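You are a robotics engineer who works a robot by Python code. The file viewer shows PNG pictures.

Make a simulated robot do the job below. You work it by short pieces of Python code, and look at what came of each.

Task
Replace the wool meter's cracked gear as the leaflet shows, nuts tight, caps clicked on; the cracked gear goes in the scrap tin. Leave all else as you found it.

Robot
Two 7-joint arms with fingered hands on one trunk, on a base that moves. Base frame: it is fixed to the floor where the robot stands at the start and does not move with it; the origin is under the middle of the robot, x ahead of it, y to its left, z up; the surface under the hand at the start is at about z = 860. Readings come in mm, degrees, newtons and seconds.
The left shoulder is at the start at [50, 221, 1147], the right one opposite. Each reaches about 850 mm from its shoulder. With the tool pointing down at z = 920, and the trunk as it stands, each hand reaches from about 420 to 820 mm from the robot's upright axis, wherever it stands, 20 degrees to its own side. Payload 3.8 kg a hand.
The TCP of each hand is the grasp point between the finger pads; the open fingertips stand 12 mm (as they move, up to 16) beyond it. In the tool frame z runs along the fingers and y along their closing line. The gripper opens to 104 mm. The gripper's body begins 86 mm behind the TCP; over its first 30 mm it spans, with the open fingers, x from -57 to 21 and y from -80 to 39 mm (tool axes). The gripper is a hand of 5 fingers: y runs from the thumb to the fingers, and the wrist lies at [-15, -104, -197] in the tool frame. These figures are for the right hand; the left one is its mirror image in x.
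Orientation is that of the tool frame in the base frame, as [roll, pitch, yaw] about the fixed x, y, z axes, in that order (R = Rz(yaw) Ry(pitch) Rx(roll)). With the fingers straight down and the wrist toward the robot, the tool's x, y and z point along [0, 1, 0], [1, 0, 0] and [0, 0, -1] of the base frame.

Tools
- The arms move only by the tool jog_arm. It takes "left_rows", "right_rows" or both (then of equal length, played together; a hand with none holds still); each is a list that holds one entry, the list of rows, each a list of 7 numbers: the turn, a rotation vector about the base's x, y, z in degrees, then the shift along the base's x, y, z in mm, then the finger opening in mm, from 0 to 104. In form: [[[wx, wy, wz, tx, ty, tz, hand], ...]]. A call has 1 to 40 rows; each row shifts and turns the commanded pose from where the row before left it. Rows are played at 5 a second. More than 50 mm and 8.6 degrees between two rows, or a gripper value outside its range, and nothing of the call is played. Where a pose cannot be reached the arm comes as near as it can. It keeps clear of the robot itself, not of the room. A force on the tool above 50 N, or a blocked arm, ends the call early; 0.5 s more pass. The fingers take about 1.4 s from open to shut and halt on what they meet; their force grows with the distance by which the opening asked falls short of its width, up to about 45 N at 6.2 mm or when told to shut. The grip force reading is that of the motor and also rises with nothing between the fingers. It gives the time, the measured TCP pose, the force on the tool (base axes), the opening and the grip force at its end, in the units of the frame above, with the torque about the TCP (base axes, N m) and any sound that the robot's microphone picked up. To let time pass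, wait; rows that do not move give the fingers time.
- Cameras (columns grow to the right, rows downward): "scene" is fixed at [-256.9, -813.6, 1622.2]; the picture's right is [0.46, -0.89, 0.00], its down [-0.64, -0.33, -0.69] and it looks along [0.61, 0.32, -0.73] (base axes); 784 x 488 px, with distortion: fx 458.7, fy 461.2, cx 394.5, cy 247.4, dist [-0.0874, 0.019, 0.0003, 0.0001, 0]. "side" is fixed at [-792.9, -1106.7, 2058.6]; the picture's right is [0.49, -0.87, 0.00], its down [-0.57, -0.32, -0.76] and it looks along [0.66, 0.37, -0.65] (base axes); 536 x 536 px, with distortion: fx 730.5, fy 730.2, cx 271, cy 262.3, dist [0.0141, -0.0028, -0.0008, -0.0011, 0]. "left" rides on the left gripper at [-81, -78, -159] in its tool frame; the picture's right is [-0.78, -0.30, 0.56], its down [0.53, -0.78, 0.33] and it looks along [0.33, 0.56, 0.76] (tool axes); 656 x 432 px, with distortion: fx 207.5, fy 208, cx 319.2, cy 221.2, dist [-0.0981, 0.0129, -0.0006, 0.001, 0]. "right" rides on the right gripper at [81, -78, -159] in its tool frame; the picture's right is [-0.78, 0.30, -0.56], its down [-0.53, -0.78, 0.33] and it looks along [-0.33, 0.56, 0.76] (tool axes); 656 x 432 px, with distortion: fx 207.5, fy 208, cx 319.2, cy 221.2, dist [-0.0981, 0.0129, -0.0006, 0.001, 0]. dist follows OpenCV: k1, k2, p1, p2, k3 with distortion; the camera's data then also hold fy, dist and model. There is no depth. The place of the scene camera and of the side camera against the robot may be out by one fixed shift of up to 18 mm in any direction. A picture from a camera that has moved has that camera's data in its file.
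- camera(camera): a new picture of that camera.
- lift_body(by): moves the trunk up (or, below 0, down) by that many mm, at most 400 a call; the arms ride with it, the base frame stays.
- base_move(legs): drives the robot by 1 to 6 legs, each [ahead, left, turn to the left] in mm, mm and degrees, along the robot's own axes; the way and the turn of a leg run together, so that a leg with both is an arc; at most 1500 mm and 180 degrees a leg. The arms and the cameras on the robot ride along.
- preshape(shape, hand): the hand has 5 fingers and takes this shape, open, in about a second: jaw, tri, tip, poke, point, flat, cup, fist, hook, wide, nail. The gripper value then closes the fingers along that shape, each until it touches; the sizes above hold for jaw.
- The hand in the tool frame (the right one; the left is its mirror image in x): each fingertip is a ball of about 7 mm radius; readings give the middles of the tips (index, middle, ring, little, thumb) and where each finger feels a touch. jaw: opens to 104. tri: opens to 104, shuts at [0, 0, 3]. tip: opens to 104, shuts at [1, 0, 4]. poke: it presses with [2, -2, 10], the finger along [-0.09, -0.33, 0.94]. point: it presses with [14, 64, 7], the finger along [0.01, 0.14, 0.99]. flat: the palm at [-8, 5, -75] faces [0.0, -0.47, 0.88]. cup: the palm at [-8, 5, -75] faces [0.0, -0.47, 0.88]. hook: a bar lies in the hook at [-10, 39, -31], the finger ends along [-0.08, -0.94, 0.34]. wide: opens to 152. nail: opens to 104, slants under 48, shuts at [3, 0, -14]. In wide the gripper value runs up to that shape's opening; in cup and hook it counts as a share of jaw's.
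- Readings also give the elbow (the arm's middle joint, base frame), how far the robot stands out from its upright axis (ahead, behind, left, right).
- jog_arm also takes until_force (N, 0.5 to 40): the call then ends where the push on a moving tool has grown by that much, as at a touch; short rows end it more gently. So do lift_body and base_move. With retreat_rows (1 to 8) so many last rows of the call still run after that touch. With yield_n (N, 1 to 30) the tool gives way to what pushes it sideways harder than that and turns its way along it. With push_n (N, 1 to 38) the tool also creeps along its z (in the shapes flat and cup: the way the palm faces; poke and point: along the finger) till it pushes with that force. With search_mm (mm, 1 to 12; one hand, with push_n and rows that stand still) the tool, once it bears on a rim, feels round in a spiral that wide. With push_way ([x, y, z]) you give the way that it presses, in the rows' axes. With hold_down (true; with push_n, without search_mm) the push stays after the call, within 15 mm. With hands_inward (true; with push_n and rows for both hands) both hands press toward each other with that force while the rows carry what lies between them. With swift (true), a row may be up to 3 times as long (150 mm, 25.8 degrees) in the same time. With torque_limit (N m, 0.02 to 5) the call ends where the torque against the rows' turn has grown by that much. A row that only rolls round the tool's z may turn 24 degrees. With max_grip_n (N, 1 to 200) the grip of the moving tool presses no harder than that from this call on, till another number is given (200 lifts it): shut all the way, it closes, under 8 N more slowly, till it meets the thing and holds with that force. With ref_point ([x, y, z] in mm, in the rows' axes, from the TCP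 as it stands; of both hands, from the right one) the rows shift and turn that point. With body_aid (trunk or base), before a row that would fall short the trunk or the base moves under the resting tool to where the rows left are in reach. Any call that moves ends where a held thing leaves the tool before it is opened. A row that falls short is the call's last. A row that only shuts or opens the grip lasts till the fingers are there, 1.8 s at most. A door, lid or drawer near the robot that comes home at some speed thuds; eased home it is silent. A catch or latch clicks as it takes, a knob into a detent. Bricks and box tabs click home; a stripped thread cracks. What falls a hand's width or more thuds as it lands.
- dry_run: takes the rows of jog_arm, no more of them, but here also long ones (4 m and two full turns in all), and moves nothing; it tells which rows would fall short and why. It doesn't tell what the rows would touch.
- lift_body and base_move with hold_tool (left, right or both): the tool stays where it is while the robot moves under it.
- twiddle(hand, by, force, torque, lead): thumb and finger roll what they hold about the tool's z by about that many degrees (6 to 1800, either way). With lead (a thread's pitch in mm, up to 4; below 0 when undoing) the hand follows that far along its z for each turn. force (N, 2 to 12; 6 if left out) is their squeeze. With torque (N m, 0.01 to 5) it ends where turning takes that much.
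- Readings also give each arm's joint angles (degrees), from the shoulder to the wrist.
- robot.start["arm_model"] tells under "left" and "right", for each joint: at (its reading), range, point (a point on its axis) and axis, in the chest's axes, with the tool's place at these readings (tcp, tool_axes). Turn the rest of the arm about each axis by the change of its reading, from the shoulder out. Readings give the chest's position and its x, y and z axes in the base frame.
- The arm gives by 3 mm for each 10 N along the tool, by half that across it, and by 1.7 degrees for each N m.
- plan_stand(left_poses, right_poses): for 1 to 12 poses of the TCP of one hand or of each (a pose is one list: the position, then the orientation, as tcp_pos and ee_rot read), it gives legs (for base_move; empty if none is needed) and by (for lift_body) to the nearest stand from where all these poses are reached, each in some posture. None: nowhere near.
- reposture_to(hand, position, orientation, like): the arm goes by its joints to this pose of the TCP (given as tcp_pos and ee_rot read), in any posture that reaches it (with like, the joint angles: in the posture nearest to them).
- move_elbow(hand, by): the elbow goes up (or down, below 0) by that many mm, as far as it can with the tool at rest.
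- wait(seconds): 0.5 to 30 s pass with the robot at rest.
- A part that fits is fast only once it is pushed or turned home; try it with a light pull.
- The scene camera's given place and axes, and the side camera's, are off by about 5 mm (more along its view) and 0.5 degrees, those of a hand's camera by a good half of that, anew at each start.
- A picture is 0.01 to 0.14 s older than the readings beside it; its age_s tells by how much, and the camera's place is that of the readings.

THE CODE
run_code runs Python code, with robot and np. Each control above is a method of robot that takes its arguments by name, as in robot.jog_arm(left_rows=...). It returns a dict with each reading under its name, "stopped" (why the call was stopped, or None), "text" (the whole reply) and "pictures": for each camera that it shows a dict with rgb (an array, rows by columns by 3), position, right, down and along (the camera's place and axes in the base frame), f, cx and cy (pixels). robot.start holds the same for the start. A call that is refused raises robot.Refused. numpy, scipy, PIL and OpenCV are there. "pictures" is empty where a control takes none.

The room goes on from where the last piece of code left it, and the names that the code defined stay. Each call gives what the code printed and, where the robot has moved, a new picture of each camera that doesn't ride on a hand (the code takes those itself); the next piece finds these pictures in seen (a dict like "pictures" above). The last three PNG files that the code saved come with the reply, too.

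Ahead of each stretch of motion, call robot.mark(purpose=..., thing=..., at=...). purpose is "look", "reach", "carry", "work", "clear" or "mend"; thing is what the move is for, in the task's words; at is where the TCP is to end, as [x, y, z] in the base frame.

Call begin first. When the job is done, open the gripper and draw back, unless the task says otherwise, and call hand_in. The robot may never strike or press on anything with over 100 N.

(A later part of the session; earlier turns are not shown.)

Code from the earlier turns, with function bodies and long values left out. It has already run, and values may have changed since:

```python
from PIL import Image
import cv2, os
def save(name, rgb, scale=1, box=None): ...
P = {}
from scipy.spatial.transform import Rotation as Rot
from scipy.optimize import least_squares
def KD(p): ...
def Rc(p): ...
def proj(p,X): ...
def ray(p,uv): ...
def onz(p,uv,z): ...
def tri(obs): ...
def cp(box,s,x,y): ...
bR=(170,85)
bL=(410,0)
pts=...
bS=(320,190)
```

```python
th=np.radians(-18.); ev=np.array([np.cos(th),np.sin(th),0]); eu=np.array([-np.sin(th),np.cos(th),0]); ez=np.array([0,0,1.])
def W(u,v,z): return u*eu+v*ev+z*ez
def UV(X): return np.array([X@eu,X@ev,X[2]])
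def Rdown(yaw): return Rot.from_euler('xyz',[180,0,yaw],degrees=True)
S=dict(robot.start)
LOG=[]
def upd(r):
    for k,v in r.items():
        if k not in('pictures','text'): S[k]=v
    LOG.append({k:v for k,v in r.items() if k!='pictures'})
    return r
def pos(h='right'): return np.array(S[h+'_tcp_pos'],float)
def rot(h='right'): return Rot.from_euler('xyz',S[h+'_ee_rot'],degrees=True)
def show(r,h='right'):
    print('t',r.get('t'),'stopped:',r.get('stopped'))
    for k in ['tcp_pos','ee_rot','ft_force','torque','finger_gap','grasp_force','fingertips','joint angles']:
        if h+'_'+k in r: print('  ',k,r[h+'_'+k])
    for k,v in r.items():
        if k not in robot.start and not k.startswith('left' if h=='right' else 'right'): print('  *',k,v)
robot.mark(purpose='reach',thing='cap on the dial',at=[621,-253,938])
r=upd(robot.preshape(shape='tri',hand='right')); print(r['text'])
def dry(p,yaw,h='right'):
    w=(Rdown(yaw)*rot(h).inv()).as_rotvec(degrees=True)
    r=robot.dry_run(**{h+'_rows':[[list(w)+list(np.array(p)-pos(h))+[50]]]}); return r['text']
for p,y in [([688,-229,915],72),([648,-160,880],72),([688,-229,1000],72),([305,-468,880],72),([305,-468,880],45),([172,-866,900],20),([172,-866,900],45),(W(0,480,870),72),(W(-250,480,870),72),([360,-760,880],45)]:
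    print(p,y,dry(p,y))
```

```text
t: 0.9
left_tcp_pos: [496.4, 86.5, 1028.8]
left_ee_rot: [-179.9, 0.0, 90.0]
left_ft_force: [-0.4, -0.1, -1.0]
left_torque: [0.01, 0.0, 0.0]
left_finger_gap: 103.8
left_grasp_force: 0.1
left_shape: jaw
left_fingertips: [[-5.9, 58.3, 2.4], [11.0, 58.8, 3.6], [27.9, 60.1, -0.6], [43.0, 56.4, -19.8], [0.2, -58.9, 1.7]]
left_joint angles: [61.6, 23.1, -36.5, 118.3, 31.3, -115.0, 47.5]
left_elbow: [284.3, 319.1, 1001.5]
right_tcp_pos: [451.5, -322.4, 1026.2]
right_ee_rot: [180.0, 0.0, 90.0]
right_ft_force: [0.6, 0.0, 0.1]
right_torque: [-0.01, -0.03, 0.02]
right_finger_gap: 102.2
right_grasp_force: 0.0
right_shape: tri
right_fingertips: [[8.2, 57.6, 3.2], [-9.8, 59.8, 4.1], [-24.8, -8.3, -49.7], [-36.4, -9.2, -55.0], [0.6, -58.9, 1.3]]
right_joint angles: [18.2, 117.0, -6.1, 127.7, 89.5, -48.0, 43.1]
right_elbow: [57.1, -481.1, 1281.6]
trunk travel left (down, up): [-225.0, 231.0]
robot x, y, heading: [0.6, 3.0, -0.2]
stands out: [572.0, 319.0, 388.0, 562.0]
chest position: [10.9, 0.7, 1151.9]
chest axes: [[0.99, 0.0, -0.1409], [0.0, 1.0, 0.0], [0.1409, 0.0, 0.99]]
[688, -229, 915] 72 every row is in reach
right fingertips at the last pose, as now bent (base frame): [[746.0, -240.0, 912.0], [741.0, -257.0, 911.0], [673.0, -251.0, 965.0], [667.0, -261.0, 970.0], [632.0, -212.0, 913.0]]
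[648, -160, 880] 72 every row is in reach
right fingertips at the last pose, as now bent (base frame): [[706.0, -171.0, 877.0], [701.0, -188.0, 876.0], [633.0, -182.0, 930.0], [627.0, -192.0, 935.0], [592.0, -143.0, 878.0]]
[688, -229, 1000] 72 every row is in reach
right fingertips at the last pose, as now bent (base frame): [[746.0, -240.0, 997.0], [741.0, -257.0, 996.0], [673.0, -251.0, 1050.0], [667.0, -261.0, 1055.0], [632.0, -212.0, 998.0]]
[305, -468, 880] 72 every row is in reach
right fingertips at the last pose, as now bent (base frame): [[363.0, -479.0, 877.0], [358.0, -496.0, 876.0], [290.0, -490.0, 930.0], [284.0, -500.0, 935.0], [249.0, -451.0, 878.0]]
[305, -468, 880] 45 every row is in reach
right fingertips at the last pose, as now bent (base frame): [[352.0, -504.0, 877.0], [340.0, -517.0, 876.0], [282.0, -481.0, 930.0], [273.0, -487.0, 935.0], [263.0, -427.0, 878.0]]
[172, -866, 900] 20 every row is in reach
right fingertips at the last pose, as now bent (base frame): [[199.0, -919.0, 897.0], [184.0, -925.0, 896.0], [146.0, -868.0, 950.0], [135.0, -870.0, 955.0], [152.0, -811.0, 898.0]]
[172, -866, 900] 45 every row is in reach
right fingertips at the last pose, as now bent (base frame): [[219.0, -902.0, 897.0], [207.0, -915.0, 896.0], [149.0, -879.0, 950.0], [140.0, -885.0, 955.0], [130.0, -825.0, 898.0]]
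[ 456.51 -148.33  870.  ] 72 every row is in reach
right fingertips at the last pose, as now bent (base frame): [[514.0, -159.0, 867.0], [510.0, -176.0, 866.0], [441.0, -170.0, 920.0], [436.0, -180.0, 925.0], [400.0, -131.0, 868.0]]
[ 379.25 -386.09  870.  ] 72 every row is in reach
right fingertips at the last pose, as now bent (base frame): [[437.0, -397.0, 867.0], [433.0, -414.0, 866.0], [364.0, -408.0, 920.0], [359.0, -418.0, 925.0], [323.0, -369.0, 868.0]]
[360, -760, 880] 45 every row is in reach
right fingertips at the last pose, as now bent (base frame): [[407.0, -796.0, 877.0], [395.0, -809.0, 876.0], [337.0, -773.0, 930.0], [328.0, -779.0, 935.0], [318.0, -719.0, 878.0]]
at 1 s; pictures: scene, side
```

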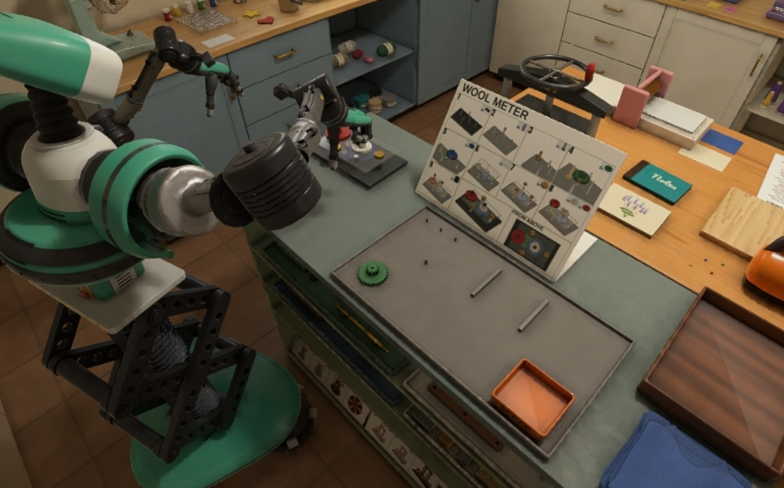

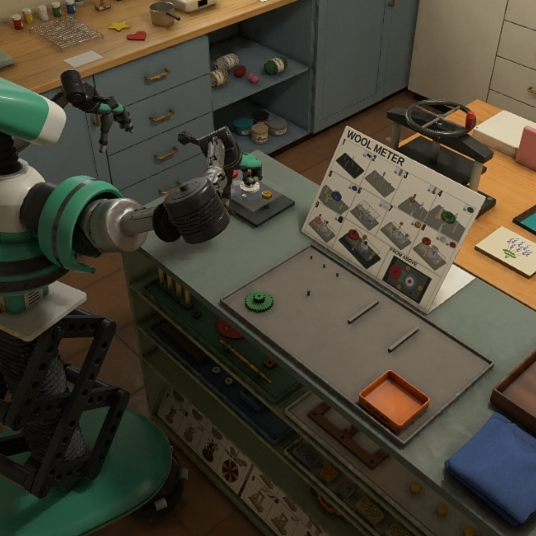

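```python
from scipy.spatial.transform import Slerp
from scipy.interpolate import CubicSpline, PchipInterpolator
GAP={'right':104.,'left':104.}
def path_rows(h,wps,R1=None,gap=None,step=36,rstep=6.5,gap_range=(0,1),rot_range=(0,1),start=None,blend=25,nmin=2):
    p0=pos(h) if start is None else np.array(start,float)
    pts=[p0]+[np.array(w,float) for w in wps]
    # dense polyline with rounded corners
    D=[pts[0]]
    for i in range(1,len(pts)-1):
        a,b,c=pts[i-1],pts[i],pts[i+1]
        la,lc=np.linalg.norm(b-a),np.linalg.norm(c-b)
        bl=blend[i-1] if isinstance(blend,(list,tuple)) else blend
        r=min(bl,la*0.5,lc*0.5)
        q0=b+(a-b)/max(la,1e-6)*r; q1=b+(c-b)/max(lc,1e-6)*r
        for t in np.linspace(0,1,12): D.append((1-t)**2*q0+2*t*(1-t)*b+t*t*q1)
    D.append(pts[-1]); D=np.array(D)
    s=np.r_[0,np.cumsum(np.linalg.norm(np.diff(D,axis=0),axis=1))]; L=s[-1]
    R0=rot(h); R1=R0 if R1 is None else R1
    w=(R1*R0.inv()).as_rotvec(degrees=True); A=np.linalg.norm(w)
    n=int(max(nmin,np.ceil(L/step*1.35),np.ceil(A/(rot_range[1]-rot_range[0])/rstep*1.35)))
    tt=np.linspace(0,1,400); a=0.26
    vel=np.clip(np.minimum(tt,1-tt)/a,0,1); cum=np.r_[0,np.cumsum((vel[1:]+vel[:-1])/2)]; cum/=cum[-1]
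    f=np.interp(np.linspace(0,1,n+1),tt,cum)
    Pn=np.stack([np.interp(f*L,s,D[:,k]) for k in range(3)],1) if L>1e-6 else np.tile(p0,(n+1,1))
    fr=np.clip((f-rot_range[0])/(rot_range[1]-rot_range[0]),0,1)
    g0=GAP[h]; g1=g0 if gap is None else gap
    fg=np.clip((f-gap_range[0])/(gap_range[1]-gap_range[0]),0,1)
    rows=[list(w*(fr[i+1]-fr[i]))+list(Pn[i+1]-Pn[i])+[g0+(g1-g0)*fg[i+1]] for i in range(n)]
    return [[float(x) for x in r] for r in rows]
def jog(h,rows,quiet=False,**kw):
    rows=[[float(x) for x in r] for r in rows]
    r=upd(robot.jog_arm(**{h+'_rows':[rows]},**kw)); GAP[h]=rows[-1][6]
    if not quiet: show(r,h)
    return r
def go(h,wps,yaw=None,gap=None,R=None,jkw={},quiet=False,**kw):
    if yaw is not None: R=Rdown(yaw)
    return jog(h,path_rows(h,wps,R,gap,**kw),quiet=quiet,**jkw)
VIEWS={'R0':P['right'],'L0':P['left'],'scene0':P['scene'],'side0':P['side']}
VIEWS['R0']['tcp']=np.array(robot.start['right_tcp_pos']); VIEWS['R0']['eer']=np.array(robot.start['right_ee_rot'])
VIEWS['L0']['tcp']=np.array(robot.start['left_tcp_pos']); VIEWS['L0']['eer']=np.array(robot.start['left_ee_rot'])
def snap(name,c='right'):
    p=robot.camera(camera=c)['pictures'][c]
    if c in('left','right'):
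        p['tcp']=pos(c); p['eer']=np.array(S[c+'_ee_rot']); p['tips']=np.array(S[c+'_fingertips'])
    p['cam']=c; VIEWS[name]=p; return p
robot.mark(purpose='reach',thing='cap on the dial',at=[621,-253,938])
r=go('right',[[548,-283,995]],yaw=80,gap=60)
p=snap('R1'); save('a.png',p['rgb'],2)
r=go('right',[[621,-253,970]],yaw=72,gap=34)
p=snap('R2'); save('b.png',p['rgb'],2)
print(r['text'])
```

```text
t 2.4 stopped: None
   tcp_pos [549.7, -283.9, 996.4]
   ee_rot [-179.9, 0.1, 80.0]
   ft_force [0.7, -0.7, -0.6]
   torque [0.0, -0.01, 0.02]
   finger_gap 63.6
   grasp_force 21.1
   fingertips [[7.1, 39.8, 4.1], [-8.4, 37.6, 4.5], [-24.6, -7.4, -55.5], [-35.6, -7.9, -60.9], [-0.7, -39.2, 2.9]]
   joint angles [-21.1, 132.9, 22.0, 111.2, 84.3, -43.5, 66.2]
  * right joints allow a turn about the tool's z of [100.0, -140.0]
t 3.7 stopped: None
   tcp_pos [619.5, -251.4, 969.8]
   ee_rot [-179.8, 0.0, 72.0]
   ft_force [1.0, -0.1, -0.3]
   torque [0.0, -0.03, -0.01]
   finger_gap 34.8
   grasp_force 7.9
   fingertips [[9.4, 23.9, 3.8], [-9.4, 23.5, 3.2], [-24.6, -7.4, -55.5], [-37.9, -8.0, -61.3], [1.1, -25.3, 2.7]]
   joint angles [-45.4, 138.6, 43.1, 94.2, 79.1, -52.7, 73.4]
  * right joints allow a turn about the tool's z of [50.0, -100.0]
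t: 3.7
left_tcp_pos: [496.5, 86.5, 1028.4]
left_ee_rot: [-179.9, 0.0, 90.0]
left_ft_force: [-0.6, 0.1, 0.2]
left_torque: [0.0, -0.02, 0.02]
left_finger_gap: 103.8
left_grasp_force: 0.1
left_shape: jaw
left_fingertips: [[-5.9, 58.3, 2.4], [11.0, 58.8, 3.6], [27.9, 60.1, -0.6], [43.0, 56.4, -19.8], [0.2, -58.9, 1.7]]
left_joint angles: [61.3, 23.2, -36.6, 118.3, 31.2, -114.8, 47.5]
left_elbow: [284.6, 319.8, 1003.6]
right_tcp_pos: [619.5, -251.4, 969.8]
right_ee_rot: [-179.8, 0.0, 72.0]
right_ft_force: [1.0, -0.1, -0.3]
right_torque: [0.0, -0.03, -0.01]
right_finger_gap: 34.8
right_grasp_force: 7.9
right_shape: tri
right_fingertips: [[9.4, 23.9, 3.8], [-9.4, 23.5, 3.2], [-24.6, -7.4, -55.5], [-37.9, -8.0, -61.3], [1.1, -25.3, 2.7]]
right_joint angles: [-45.4, 138.6, 43.1, 94.2, 79.1, -52.7, 73.4]
right_elbow: [248.9, -399.7, 1271.1]
right joints allow a turn about the tool's z of: [50.0, -100.0]
trunk travel left (down, up): [-225.0, 231.0]
robot x, y, heading: [0.5, 3.0, -0.2]
stands out: [677.0, 319.0, 388.0, 479.0]
chest position: [11.4, 0.7, 1154.3]
chest axes: [[0.9902, -0.0001, -0.1396], [0.0001, 1.0, 0.0], [0.1396, 0.0, 0.9902]]
at 4 s; pictures: scene, side, a.png, b.png
```

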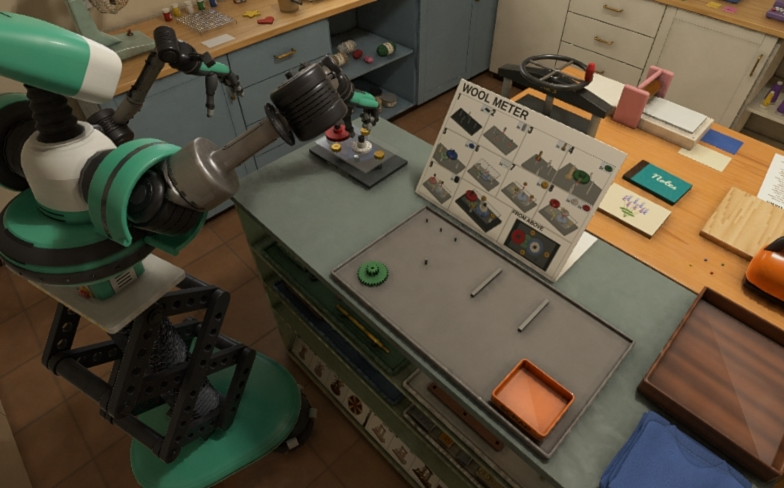

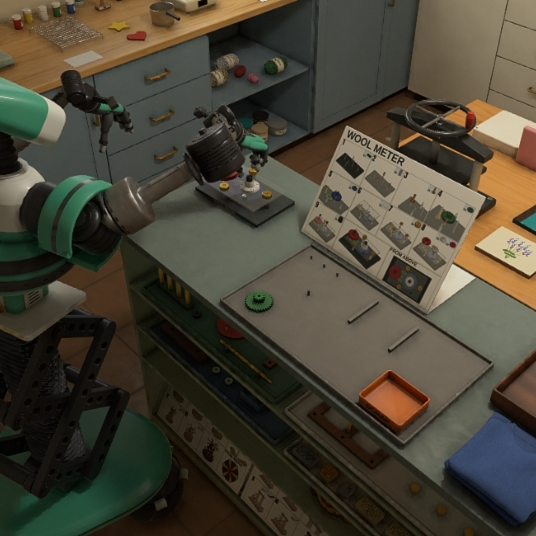

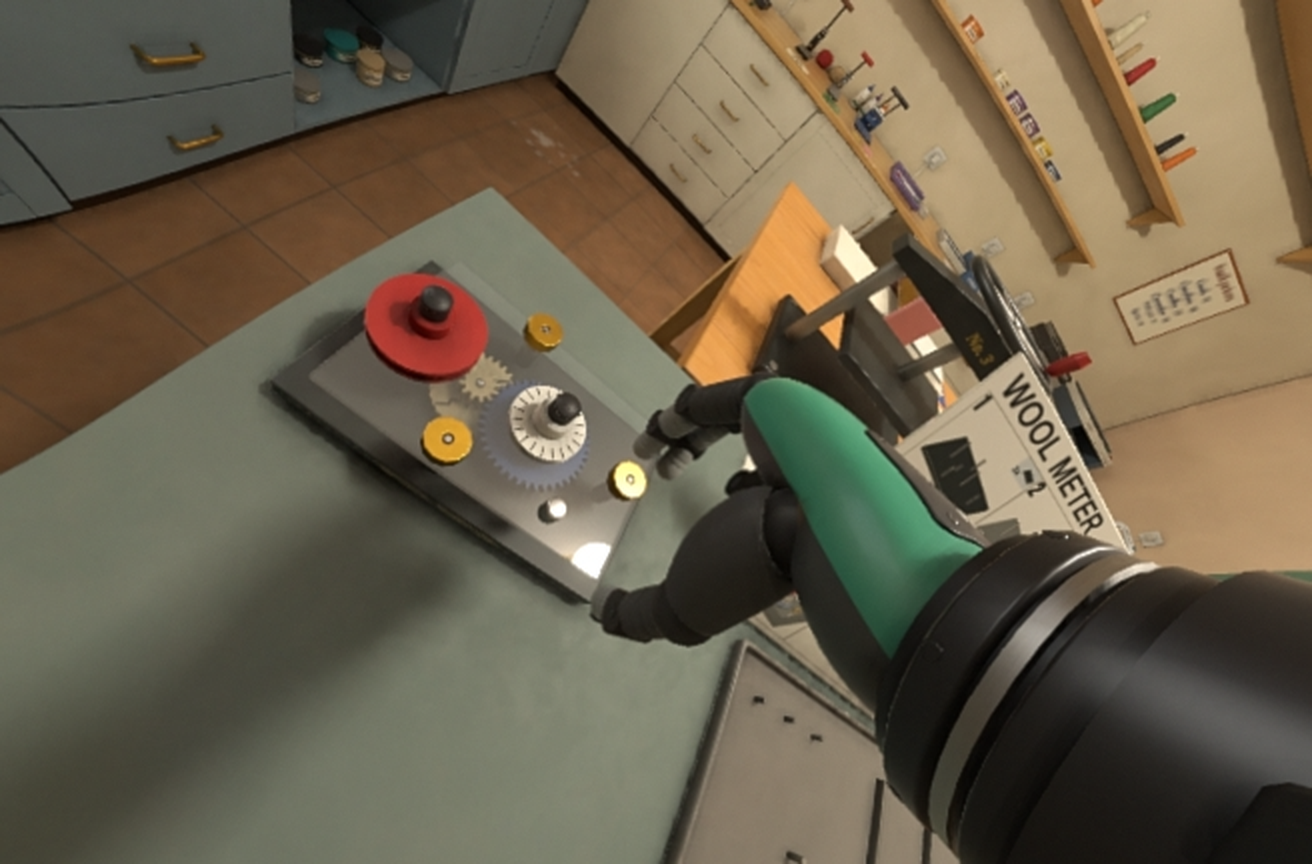

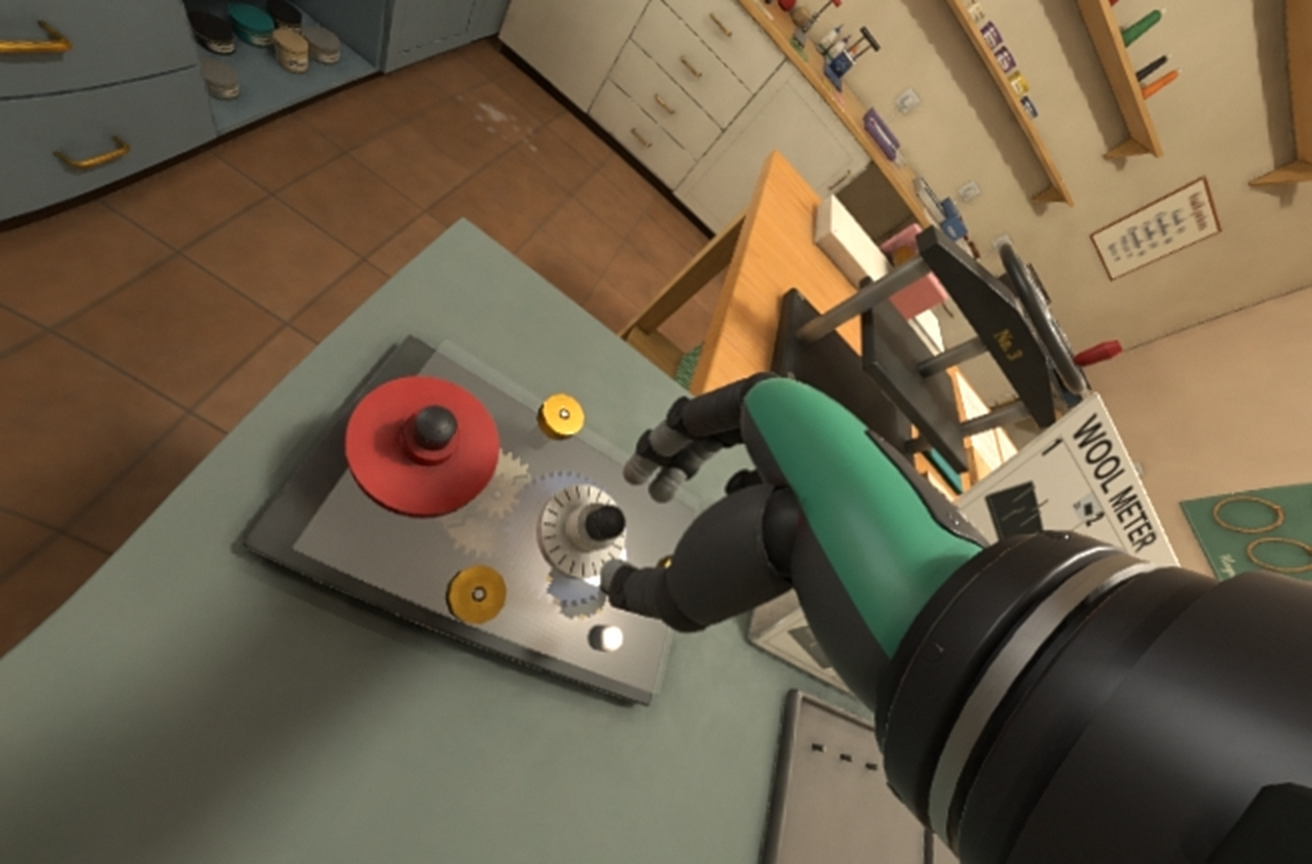

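```python
from PIL import ImageDraw
def rect(p,z,u0,u1,v0,v1,s=5,grid=10,gain=1.0):
    # image: columns = -u (left->right), rows = -v (far->near)
    us=np.arange(u1,u0,-1/s); vs=np.arange(v1,v0,-1/s)
    U,V=np.meshgrid(us,vs); X=U[...,None]*eu+V[...,None]*ev+z*ez
    uv=proj(p,X.reshape(-1,3)).reshape(U.shape+(2,)).astype(np.float32)
    img=cv2.remap(np.asarray(p['rgb']).astype(np.uint8),uv[...,0],uv[...,1],cv2.INTER_CUBIC)
    img=np.clip(img.astype(float)*gain,0,255).astype(np.uint8)
    im=Image.fromarray(img)
    if grid:
        d=ImageDraw.Draw(im)
        for u in np.arange(np.ceil(u0/grid)*grid,u1,grid):
            x=(u1-u)*s; d.line([(x,0),(x,8)],fill=(0,255,255)); d.text((x+2,8),'%d'%u,fill=(0,255,255))
            for v in np.arange(np.ceil(v0/grid)*grid,v1,grid):
                y=(v1-v)*s; d.point([(x,y),(x+1,y),(x-1,y),(x,y+1),(x,y-1)],fill=(0,255,255))
        for v in np.arange(np.ceil(v0/grid)*grid,v1,grid):
            y=(v1-v)*s; d.line([(0,y),(8,y)],fill=(0,255,255)); d.text((10,y-5),'%d'%v,fill=(0,255,255))
    return im
p=snap('R2b'); print(p['position'],VIEWS['R2']['position'])
snap('L2','left')
rect(VIEWS['R1'],919,-160,120,580,760,5).save('a.png')
rect(VIEWS['R2b'],919,-160,120,580,760,5).save('b.png')
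rect(VIEWS['R0'],919,-160,120,580,760,5).save('c.png')
```

```text
[ 569.1 -150.2 1128. ] [ 569.1 -150.2 1128. ]
at 4 s; pictures: a.png, b.png, c.png
```

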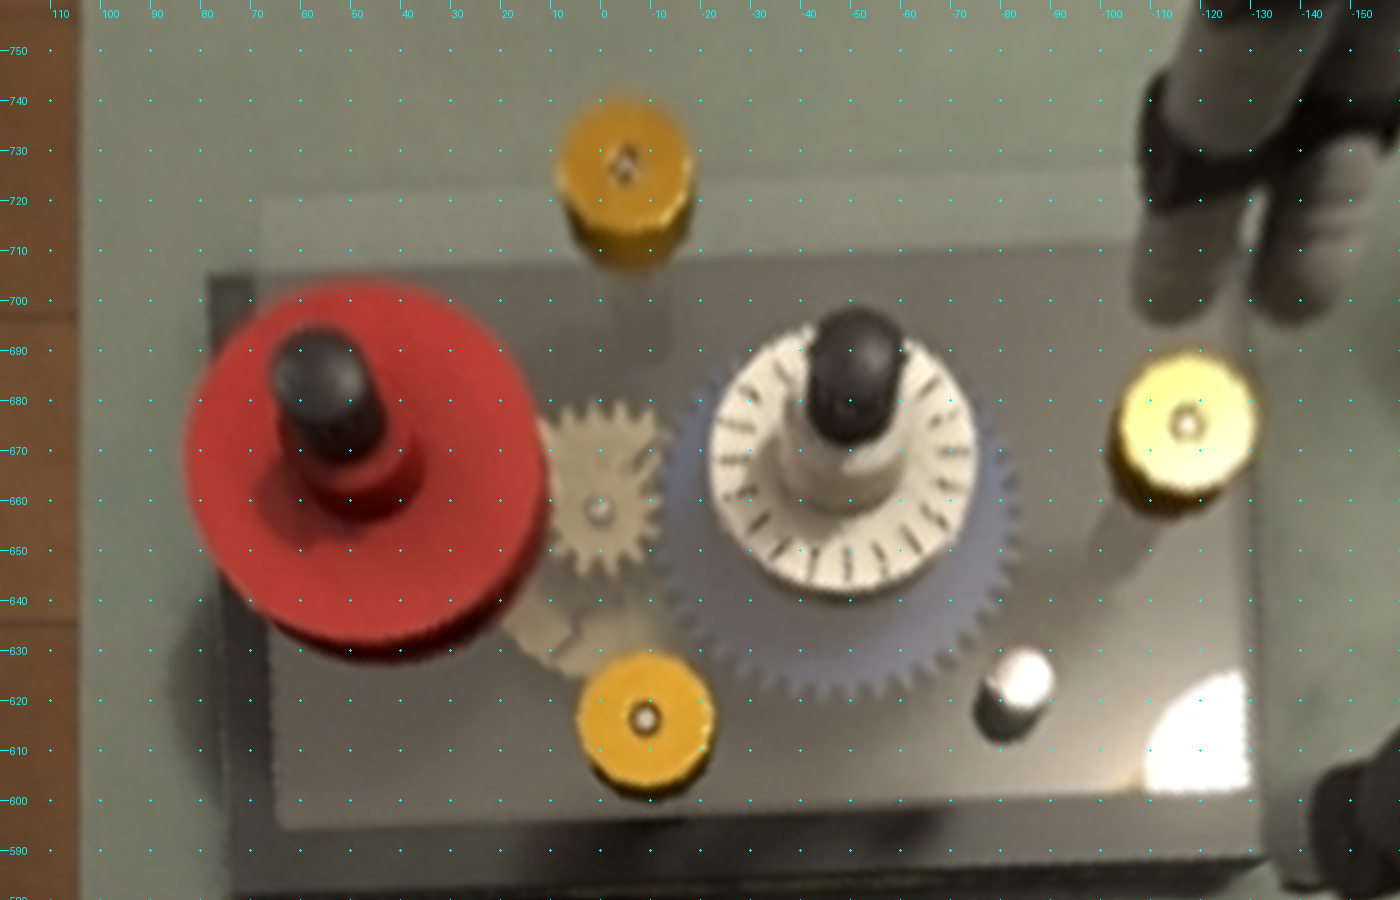

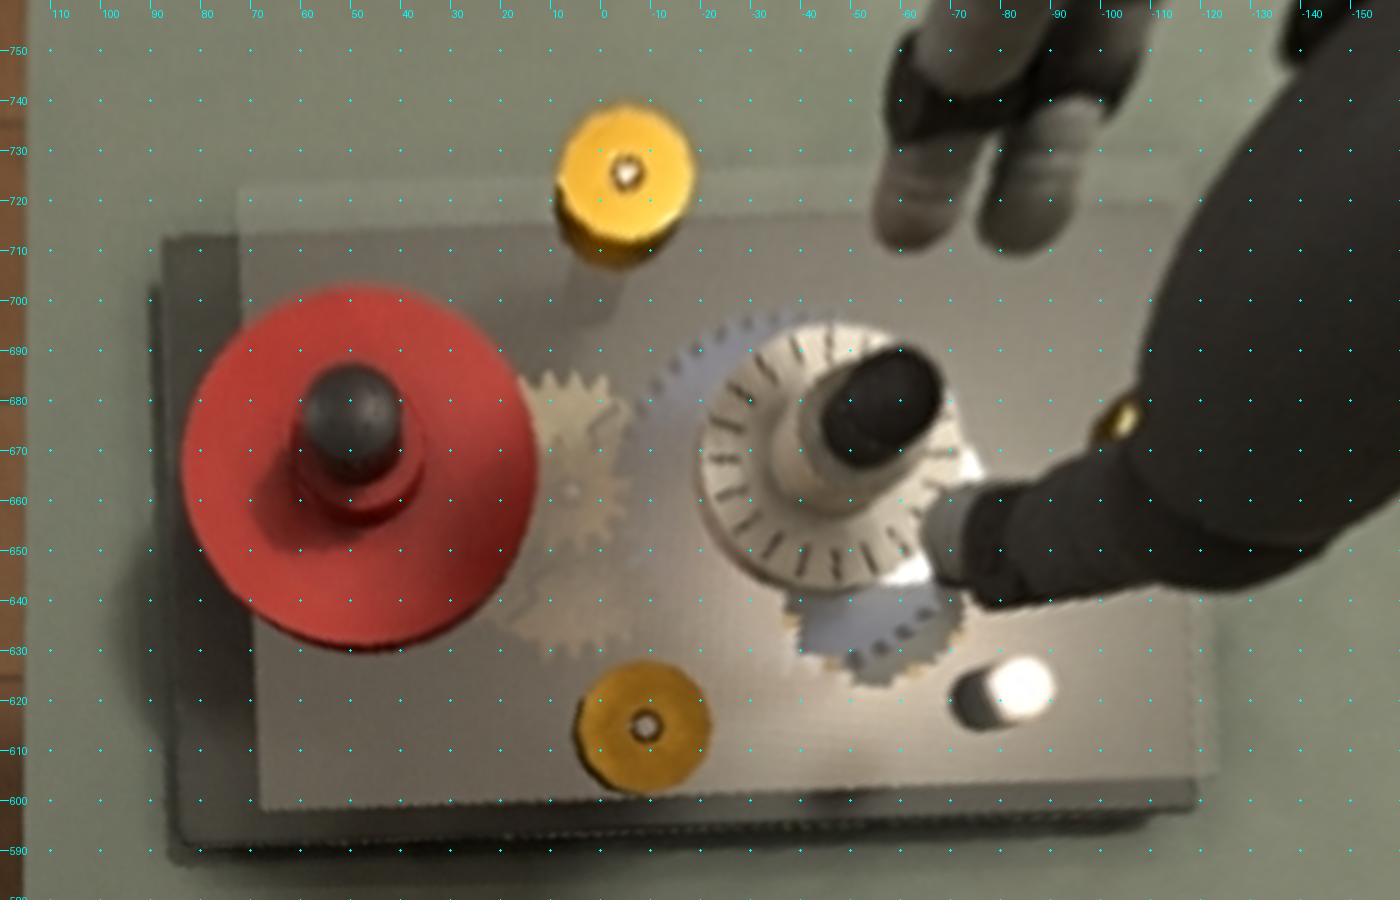

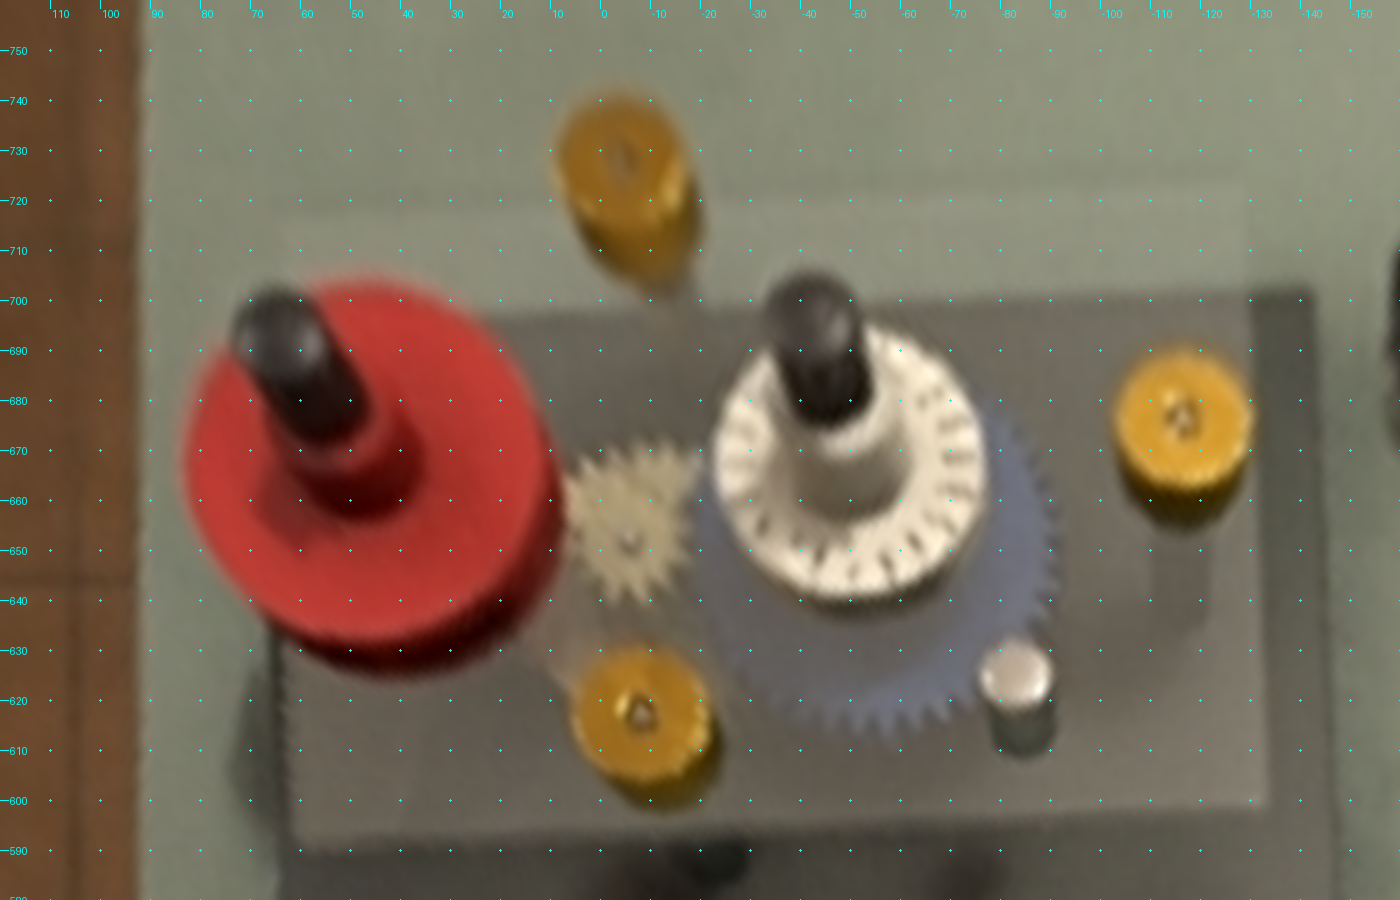

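```python
def T_tool(p): return Rot.from_euler('xyz',p['eer'],degrees=True).as_matrix(), np.array(p['tcp'],float)
for n in ['R0','R1','R2','R2b']:
    p=VIEWS[n]; R,t=T_tool(p); print(n,R.T@(p['position']-t), (Rc(p)@R).round(4).tolist())
def overlay(p,box,s,pts=[],circles=[],gain=1.0,lines=[]):
    im=Image.fromarray(np.clip(np.asarray(p['rgb']).astype(float)*gain,0,255).astype(np.uint8)).crop(box)
    im=im.resize((im.width*s,im.height*s),Image.BICUBIC); d=ImageDraw.Draw(im)
    def px(X): return [((q[0]-box[0]+0.5)*s-0.5,(q[1]-box[1]+0.5)*s-0.5) for q in proj(p,X)]
    for X in pts:
        x,y=px(X)[0]; d.line([(x-4,y),(x+4,y)],fill=(0,255,255)); d.line([(x,y-4),(x,y+4)],fill=(0,255,255))
    for C in circles:
        c,r=C[0],C[1]; n=np.array(C[2],float) if len(C)>2 else ez
        n=n/np.linalg.norm(n); a=np.cross(n,[1,0.01,0.02]); a/=np.linalg.norm(a); b=np.cross(n,a)
        t=np.linspace(0,2*np.pi,49)[:,None]
        for q in px(np.array(c)+r*(np.cos(t)*a+np.sin(t)*b)): d.ellipse([q[0]-1,q[1]-1,q[0]+1,q[1]+1],fill=(255,0,255))
    for Ln in lines:
        a,b=np.array(Ln[0],float),np.array(Ln[1],float)
        d.line(px(a+np.linspace(0,1,12)[:,None]*(b-a)),fill=(0,255,0))
    return im
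def tipcircles(p):
    R,t=T_tool(p); X=p['tips'][[0,1,4]]@R.T+t
    return [(x,7,x-p['position']) for x in X]
overlay(VIEWS['R2b'],(270,200,370,320),10,circles=tipcircles(VIEWS['R2b']),gain=1.6).save('a.png')
overlay(VIEWS['R1'],(270,200,370,320),10,circles=tipcircles(VIEWS['R1']),gain=1.6).save('b.png')
overlay(VIEWS['L2'],(410,0,656,180),6).save('c.png')
```

```text
R0 [  80.8  -78.6 -158.9] [[-0.7757, 0.2966, -0.5571], [-0.5352, -0.7769, 0.3316], [-0.3344, 0.5554, 0.7614]]
R1 [  81.87  -80.36 -157.3 ] [[-0.775, 0.2922, -0.5603], [-0.5342, -0.7766, 0.3339], [-0.3376, 0.5581, 0.758]]
R2 [  80.67  -79.76 -157.92] [[-0.7765, 0.2966, -0.5559], [-0.5349, -0.7766, 0.3329], [-0.333, 0.5559, 0.7617]]
R2b [  80.67  -79.76 -157.92] [[-0.7765, 0.2966, -0.5559], [-0.5349, -0.7766, 0.3329], [-0.333, 0.5559, 0.7617]]
at 4 s; pictures: a.png, b.png, c.png
```

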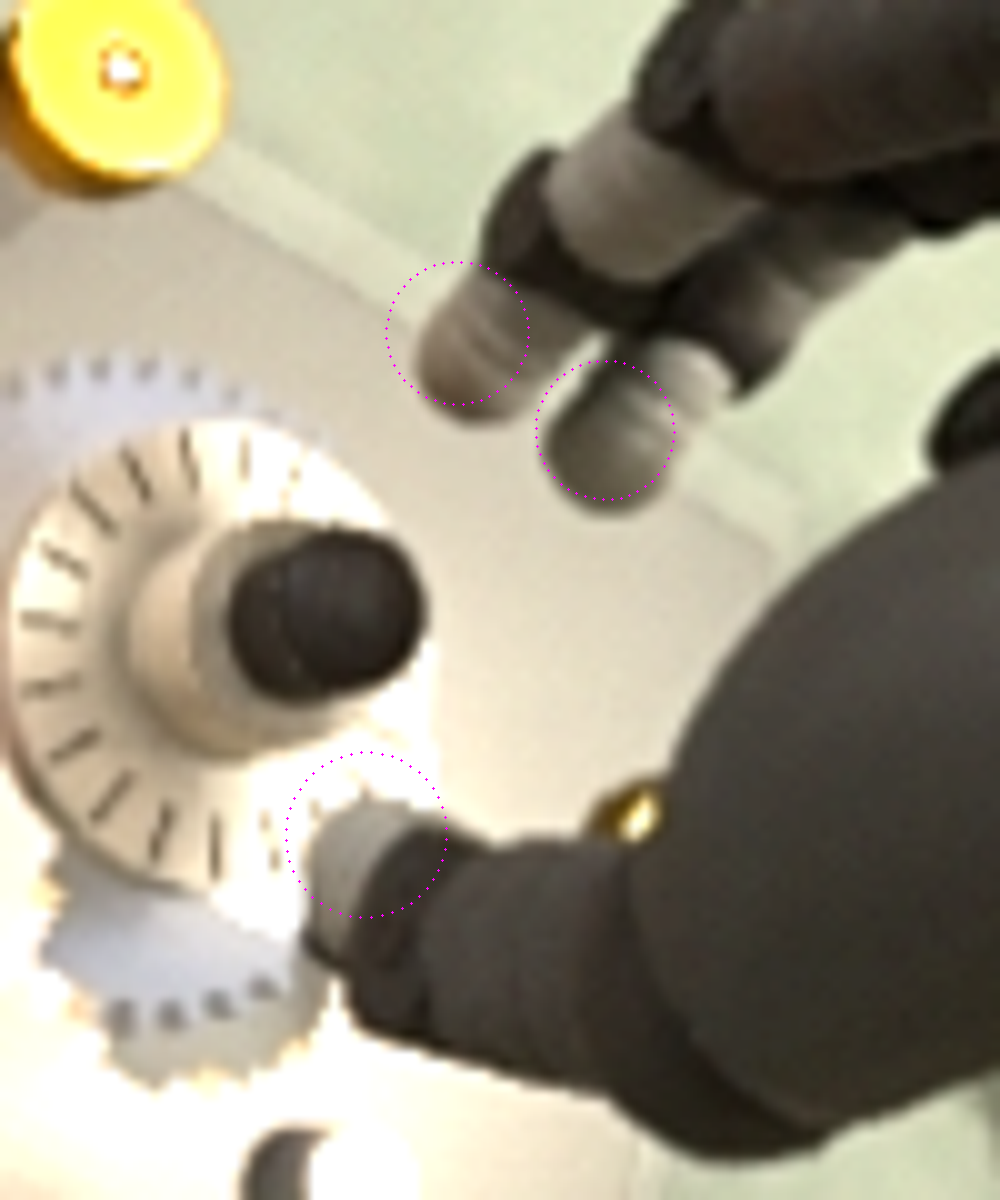

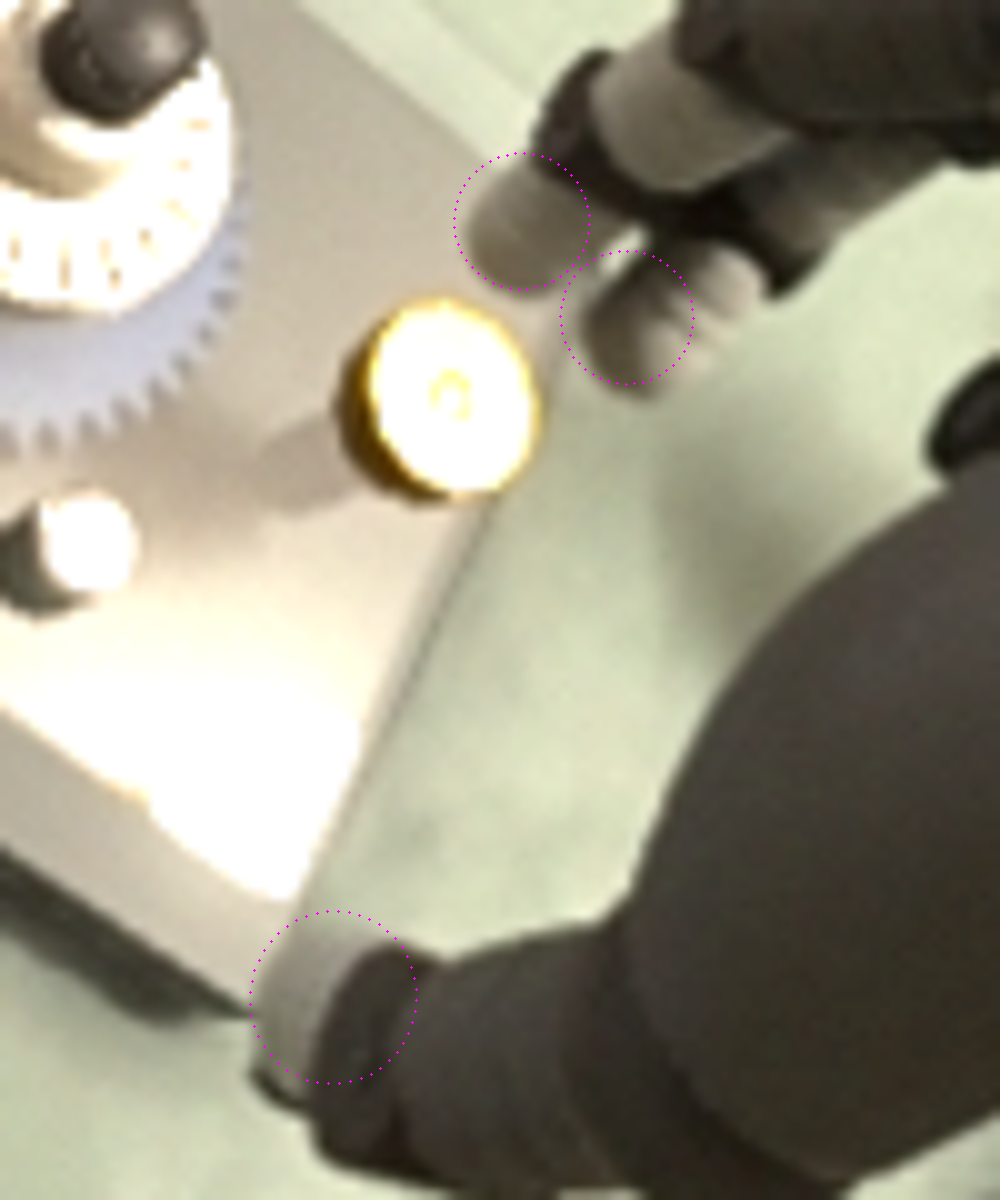

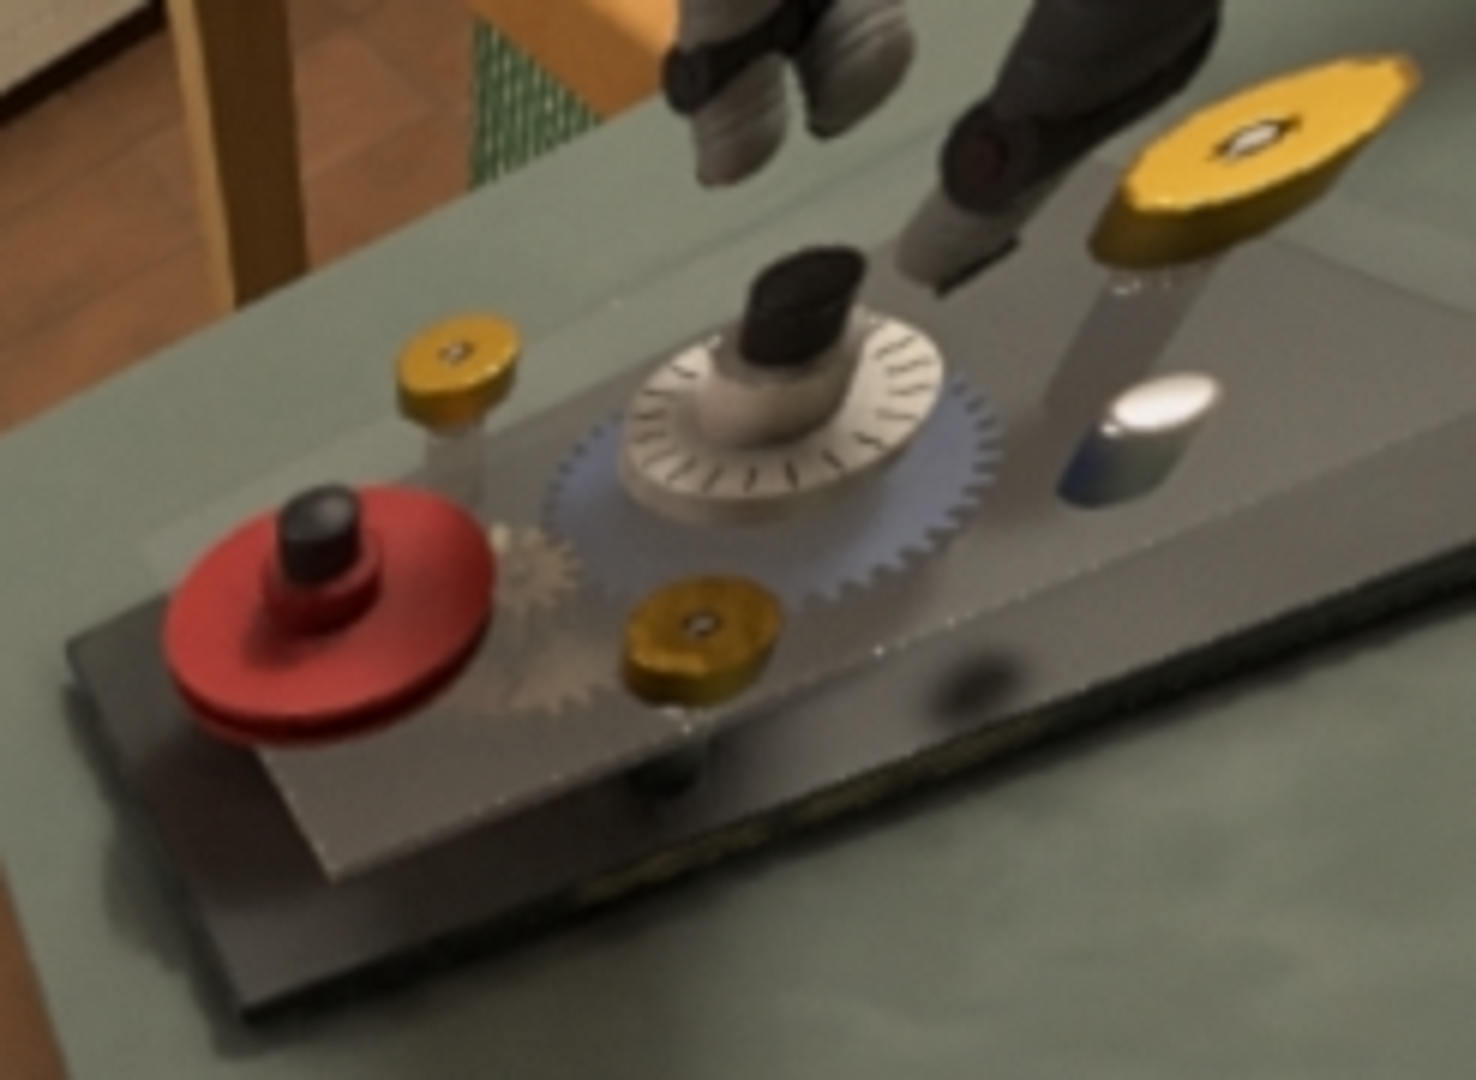

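```python
r=robot.camera(camera='right'); print(r.keys()); print(r['text'])
r=robot.dry_run(right_rows=[[[0,0,0,0,0,0,34]]]); print(r.keys()); print(r['text'])
```

```text
dict_keys(['stopped', 'text', 'taken', 'pictures'])
taken
dict_keys(['stopped', 'text', 'every row is in reach', 'right fingertips at the last pose, as now bent (base frame)', 'pictures'])
every row is in reach
right fingertips at the last pose, as now bent (base frame): [[645.0, -252.0, 965.0], [639.0, -269.0, 966.0], [605.0, -275.0, 1024.0], [600.0, -286.0, 1031.0], [596.0, -245.0, 966.0]]
at 4 s; pictures: scene, side
```

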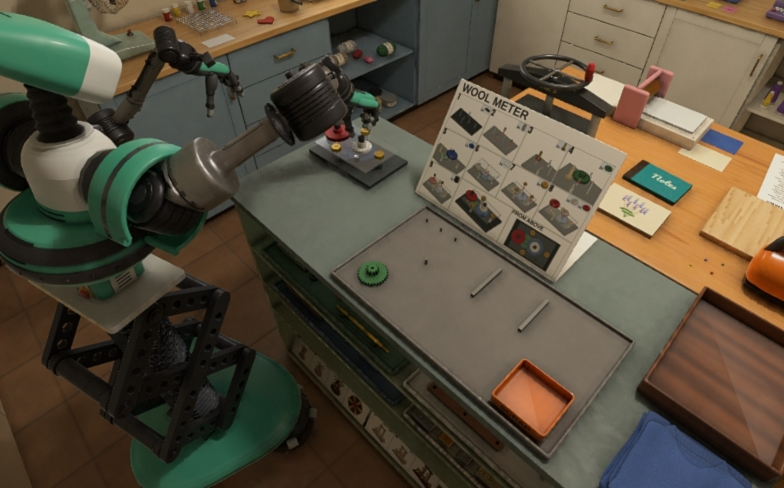

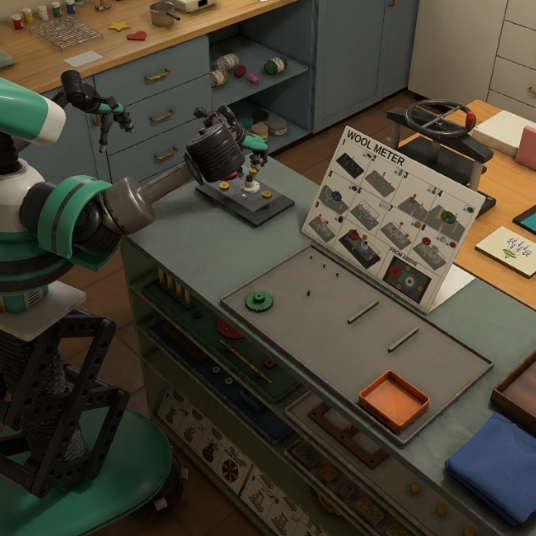

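```python
from scipy.ndimage import map_coordinates, gaussian_filter, gaussian_filter1d
def fitcircle(p,c,r,span=2.0,arc=None,n=90,fixr=False,iters=3,chan=None,sign=0,ret=False):
    """fit a horizontal circle at height c[2]; arc=(a0,a1) degrees in base frame"""
    img=np.asarray(p['rgb']).astype(float); c=np.array(c,float)
    an=np.radians(np.linspace(*(arc if arc else (0,360)),n,endpoint=False))
    dirs=np.stack([np.cos(an),np.sin(an),0*an],1)
    for it in range(iters):
        ds=np.arange(-span,span+1e-6,0.1)
        X=c+dirs[:,None,:]*(r+ds)[None,:,None]
        uv=proj(p,X.reshape(-1,3))
        prof=np.stack([map_coordinates(img[...,k],[uv[:,1],uv[:,0]],order=3,mode='nearest') for k in range(3)],-1).reshape(n,len(ds),3)
        g=gaussian_filter1d(prof,2.5,axis=1,order=1,mode='nearest')
        if chan is None: m=np.linalg.norm(g,axis=2)
        else:
            m=g@np.array(chan,float); m=np.abs(m) if sign==0 else m*sign
        j=m.argmax(1); ok=(j>1)&(j<len(ds)-2)
        E=(c+dirs*(r+ds[j])[:,None])[ok]
        def f(x): return np.linalg.norm(E[:,:2]-x[:2],axis=1)-(r if fixr else x[2])
        s=least_squares(f,[c[0],c[1],r],loss='cauchy',f_scale=0.25)
        c[:2]=s.x[:2]
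        if not fixr: r=s.x[2]
        span=max(1.2,span*0.7)
    res=np.abs(f(s.x)); 
    return c,r,float(np.mean(res<0.4)*ok.mean())
OBS=[]  # (view, name, uv)
def addrect(view,name,x,y,z=919,u1=120,v1=760,s=5):
    OBS.append((view,name,proj(VIEWS[view],W(u1-x/s,v1-y/s,z))[0]))
for v,d in {'R1':dict(nutFar=(625,166),nutNear=(645,719),nutRight=(1188,424),pin=(599,510),knob=(1025,678),red=(367,458),dial=(843,458)),
            'R2b':dict(nutFar=(627,173),nutNear=(646,726),pin=(573,492),knob=(1022,687),red=(360,463),dial=(831,457)),
            'R0':dict(nutFar=(622,160),nutNear=(640,712),nutRight=(1183,417),pin=(630,542),knob=(1016,674),red=(366,457),dial=(849,461))}.items():
    for k,(x,y) in d.items():
        c=W(120-x/5,760-y/5,919); r0={'red':35.7,'dial':26.5,'knob':6,'pin':0}.get(k,13.2)
        if k in('red','dial'):
            c2,r2,q=fitcircle(VIEWS[v],c,r0,1.5); print(v,k,UV(c),UV(c2),round(r2,2),round(q,2)); c=c2
        OBS.append((v,k,proj(VIEWS[v],c)[0]))
# SIFT tracks
sift=cv2.SIFT_create(nfeatures=3000,contrastThreshold=0.02)
def handmask():
    m=np.full((432,656),255,np.uint8)
    cv2.fillPoly(m,[np.array([[280,345],[285,280],[305,200],[385,178],[500,255],[560,255],[656,275],[656,432],[455,432],[425,360],[370,320]])],0); return m
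def feats(p):
    g=cv2.cvtColor(np.asarray(p['rgb']).astype(np.uint8),cv2.COLOR_RGB2GRAY)
    g2=cv2.resize(g,None,fx=2,fy=2,interpolation=cv2.INTER_CUBIC)
    k,d=sift.detectAndCompute(g2,cv2.resize(handmask(),None,fx=2,fy=2))
    return (np.array([x.pt for x in k])-0.25+0.5)/2-0.5,d
def rays(p,uvs):
    K,D=KD(p); n=cv2.undistortPointsIter(np.array(uvs,np.float64).reshape(-1,1,2),K,D,None,None,(cv2.TERM_CRITERIA_COUNT|cv2.TERM_CRITERIA_EPS,200,1e-9)).reshape(-1,2)
    d=np.c_[n,np.ones(len(n))]; return d/np.linalg.norm(d,axis=1)[:,None]
FE={}
def match(a,b):
    for n in(a,b):
        if n not in FE: FE[n]=feats(VIEWS[n])
    m=cv2.BFMatcher().knnMatch(FE[a][1],FE[b][1],k=2)
    g=[x for x,y in m if x.distance<0.65*y.distance]
    ua=FE[a][0][[x.queryIdx for x in g]]; ub=FE[b][0][[x.trainIdx for x in g]]
    ca=rays(VIEWS[a],ua); cb=rays(VIEWS[b],ub)
    da=ca@Rc(VIEWS[a]); db=cb@Rc(VIEWS[b]); t=VIEWS[b]['position']-VIEWS[a]['position']
    n=np.cross(t,da); n/=np.linalg.norm(n,axis=1)[:,None]; e=np.sum(n*db,1)*207
    ok=np.abs(e)<2.0
    return ca[ok],cb[ok],e[ok]
PAIRS={}
for a,b in [('R0','R1'),('R1','R2b'),('R0','R2b')]:
    PAIRS[a,b]=match(a,b); e=PAIRS[a,b][2]; print(a,b,len(e),e.mean().round(2),e.std().round(2))
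```

```text
R1 red [ 46.6 668.4 919. ] [ 47.23 667.78 919.  ] 35.89 0.8
R1 dial [-48.6 668.4 919. ] [-48.57 668.77 919.  ] 26.64 0.77
R2b red [ 48.  667.4 919. ] [ 47.99 667.01 919.  ] 35.7 0.94
R2b dial [-46.2 668.6 919. ] [-46.47 668.84 919.  ] 26.23 0.57
R0 red [ 46.8 668.6 919. ] [ 47.31 667.72 919.  ] 35.64 0.69
R0 dial [-49.8 667.8 919. ] [-49.8 667.7 919. ] 26.79 0.77
R0 R1 237 -0.51 0.25
R1 R2b 224 0.53 0.4
R0 R2b 109 -0.15 0.36
at 4 s; pictures: none, as the robot has not moved
```

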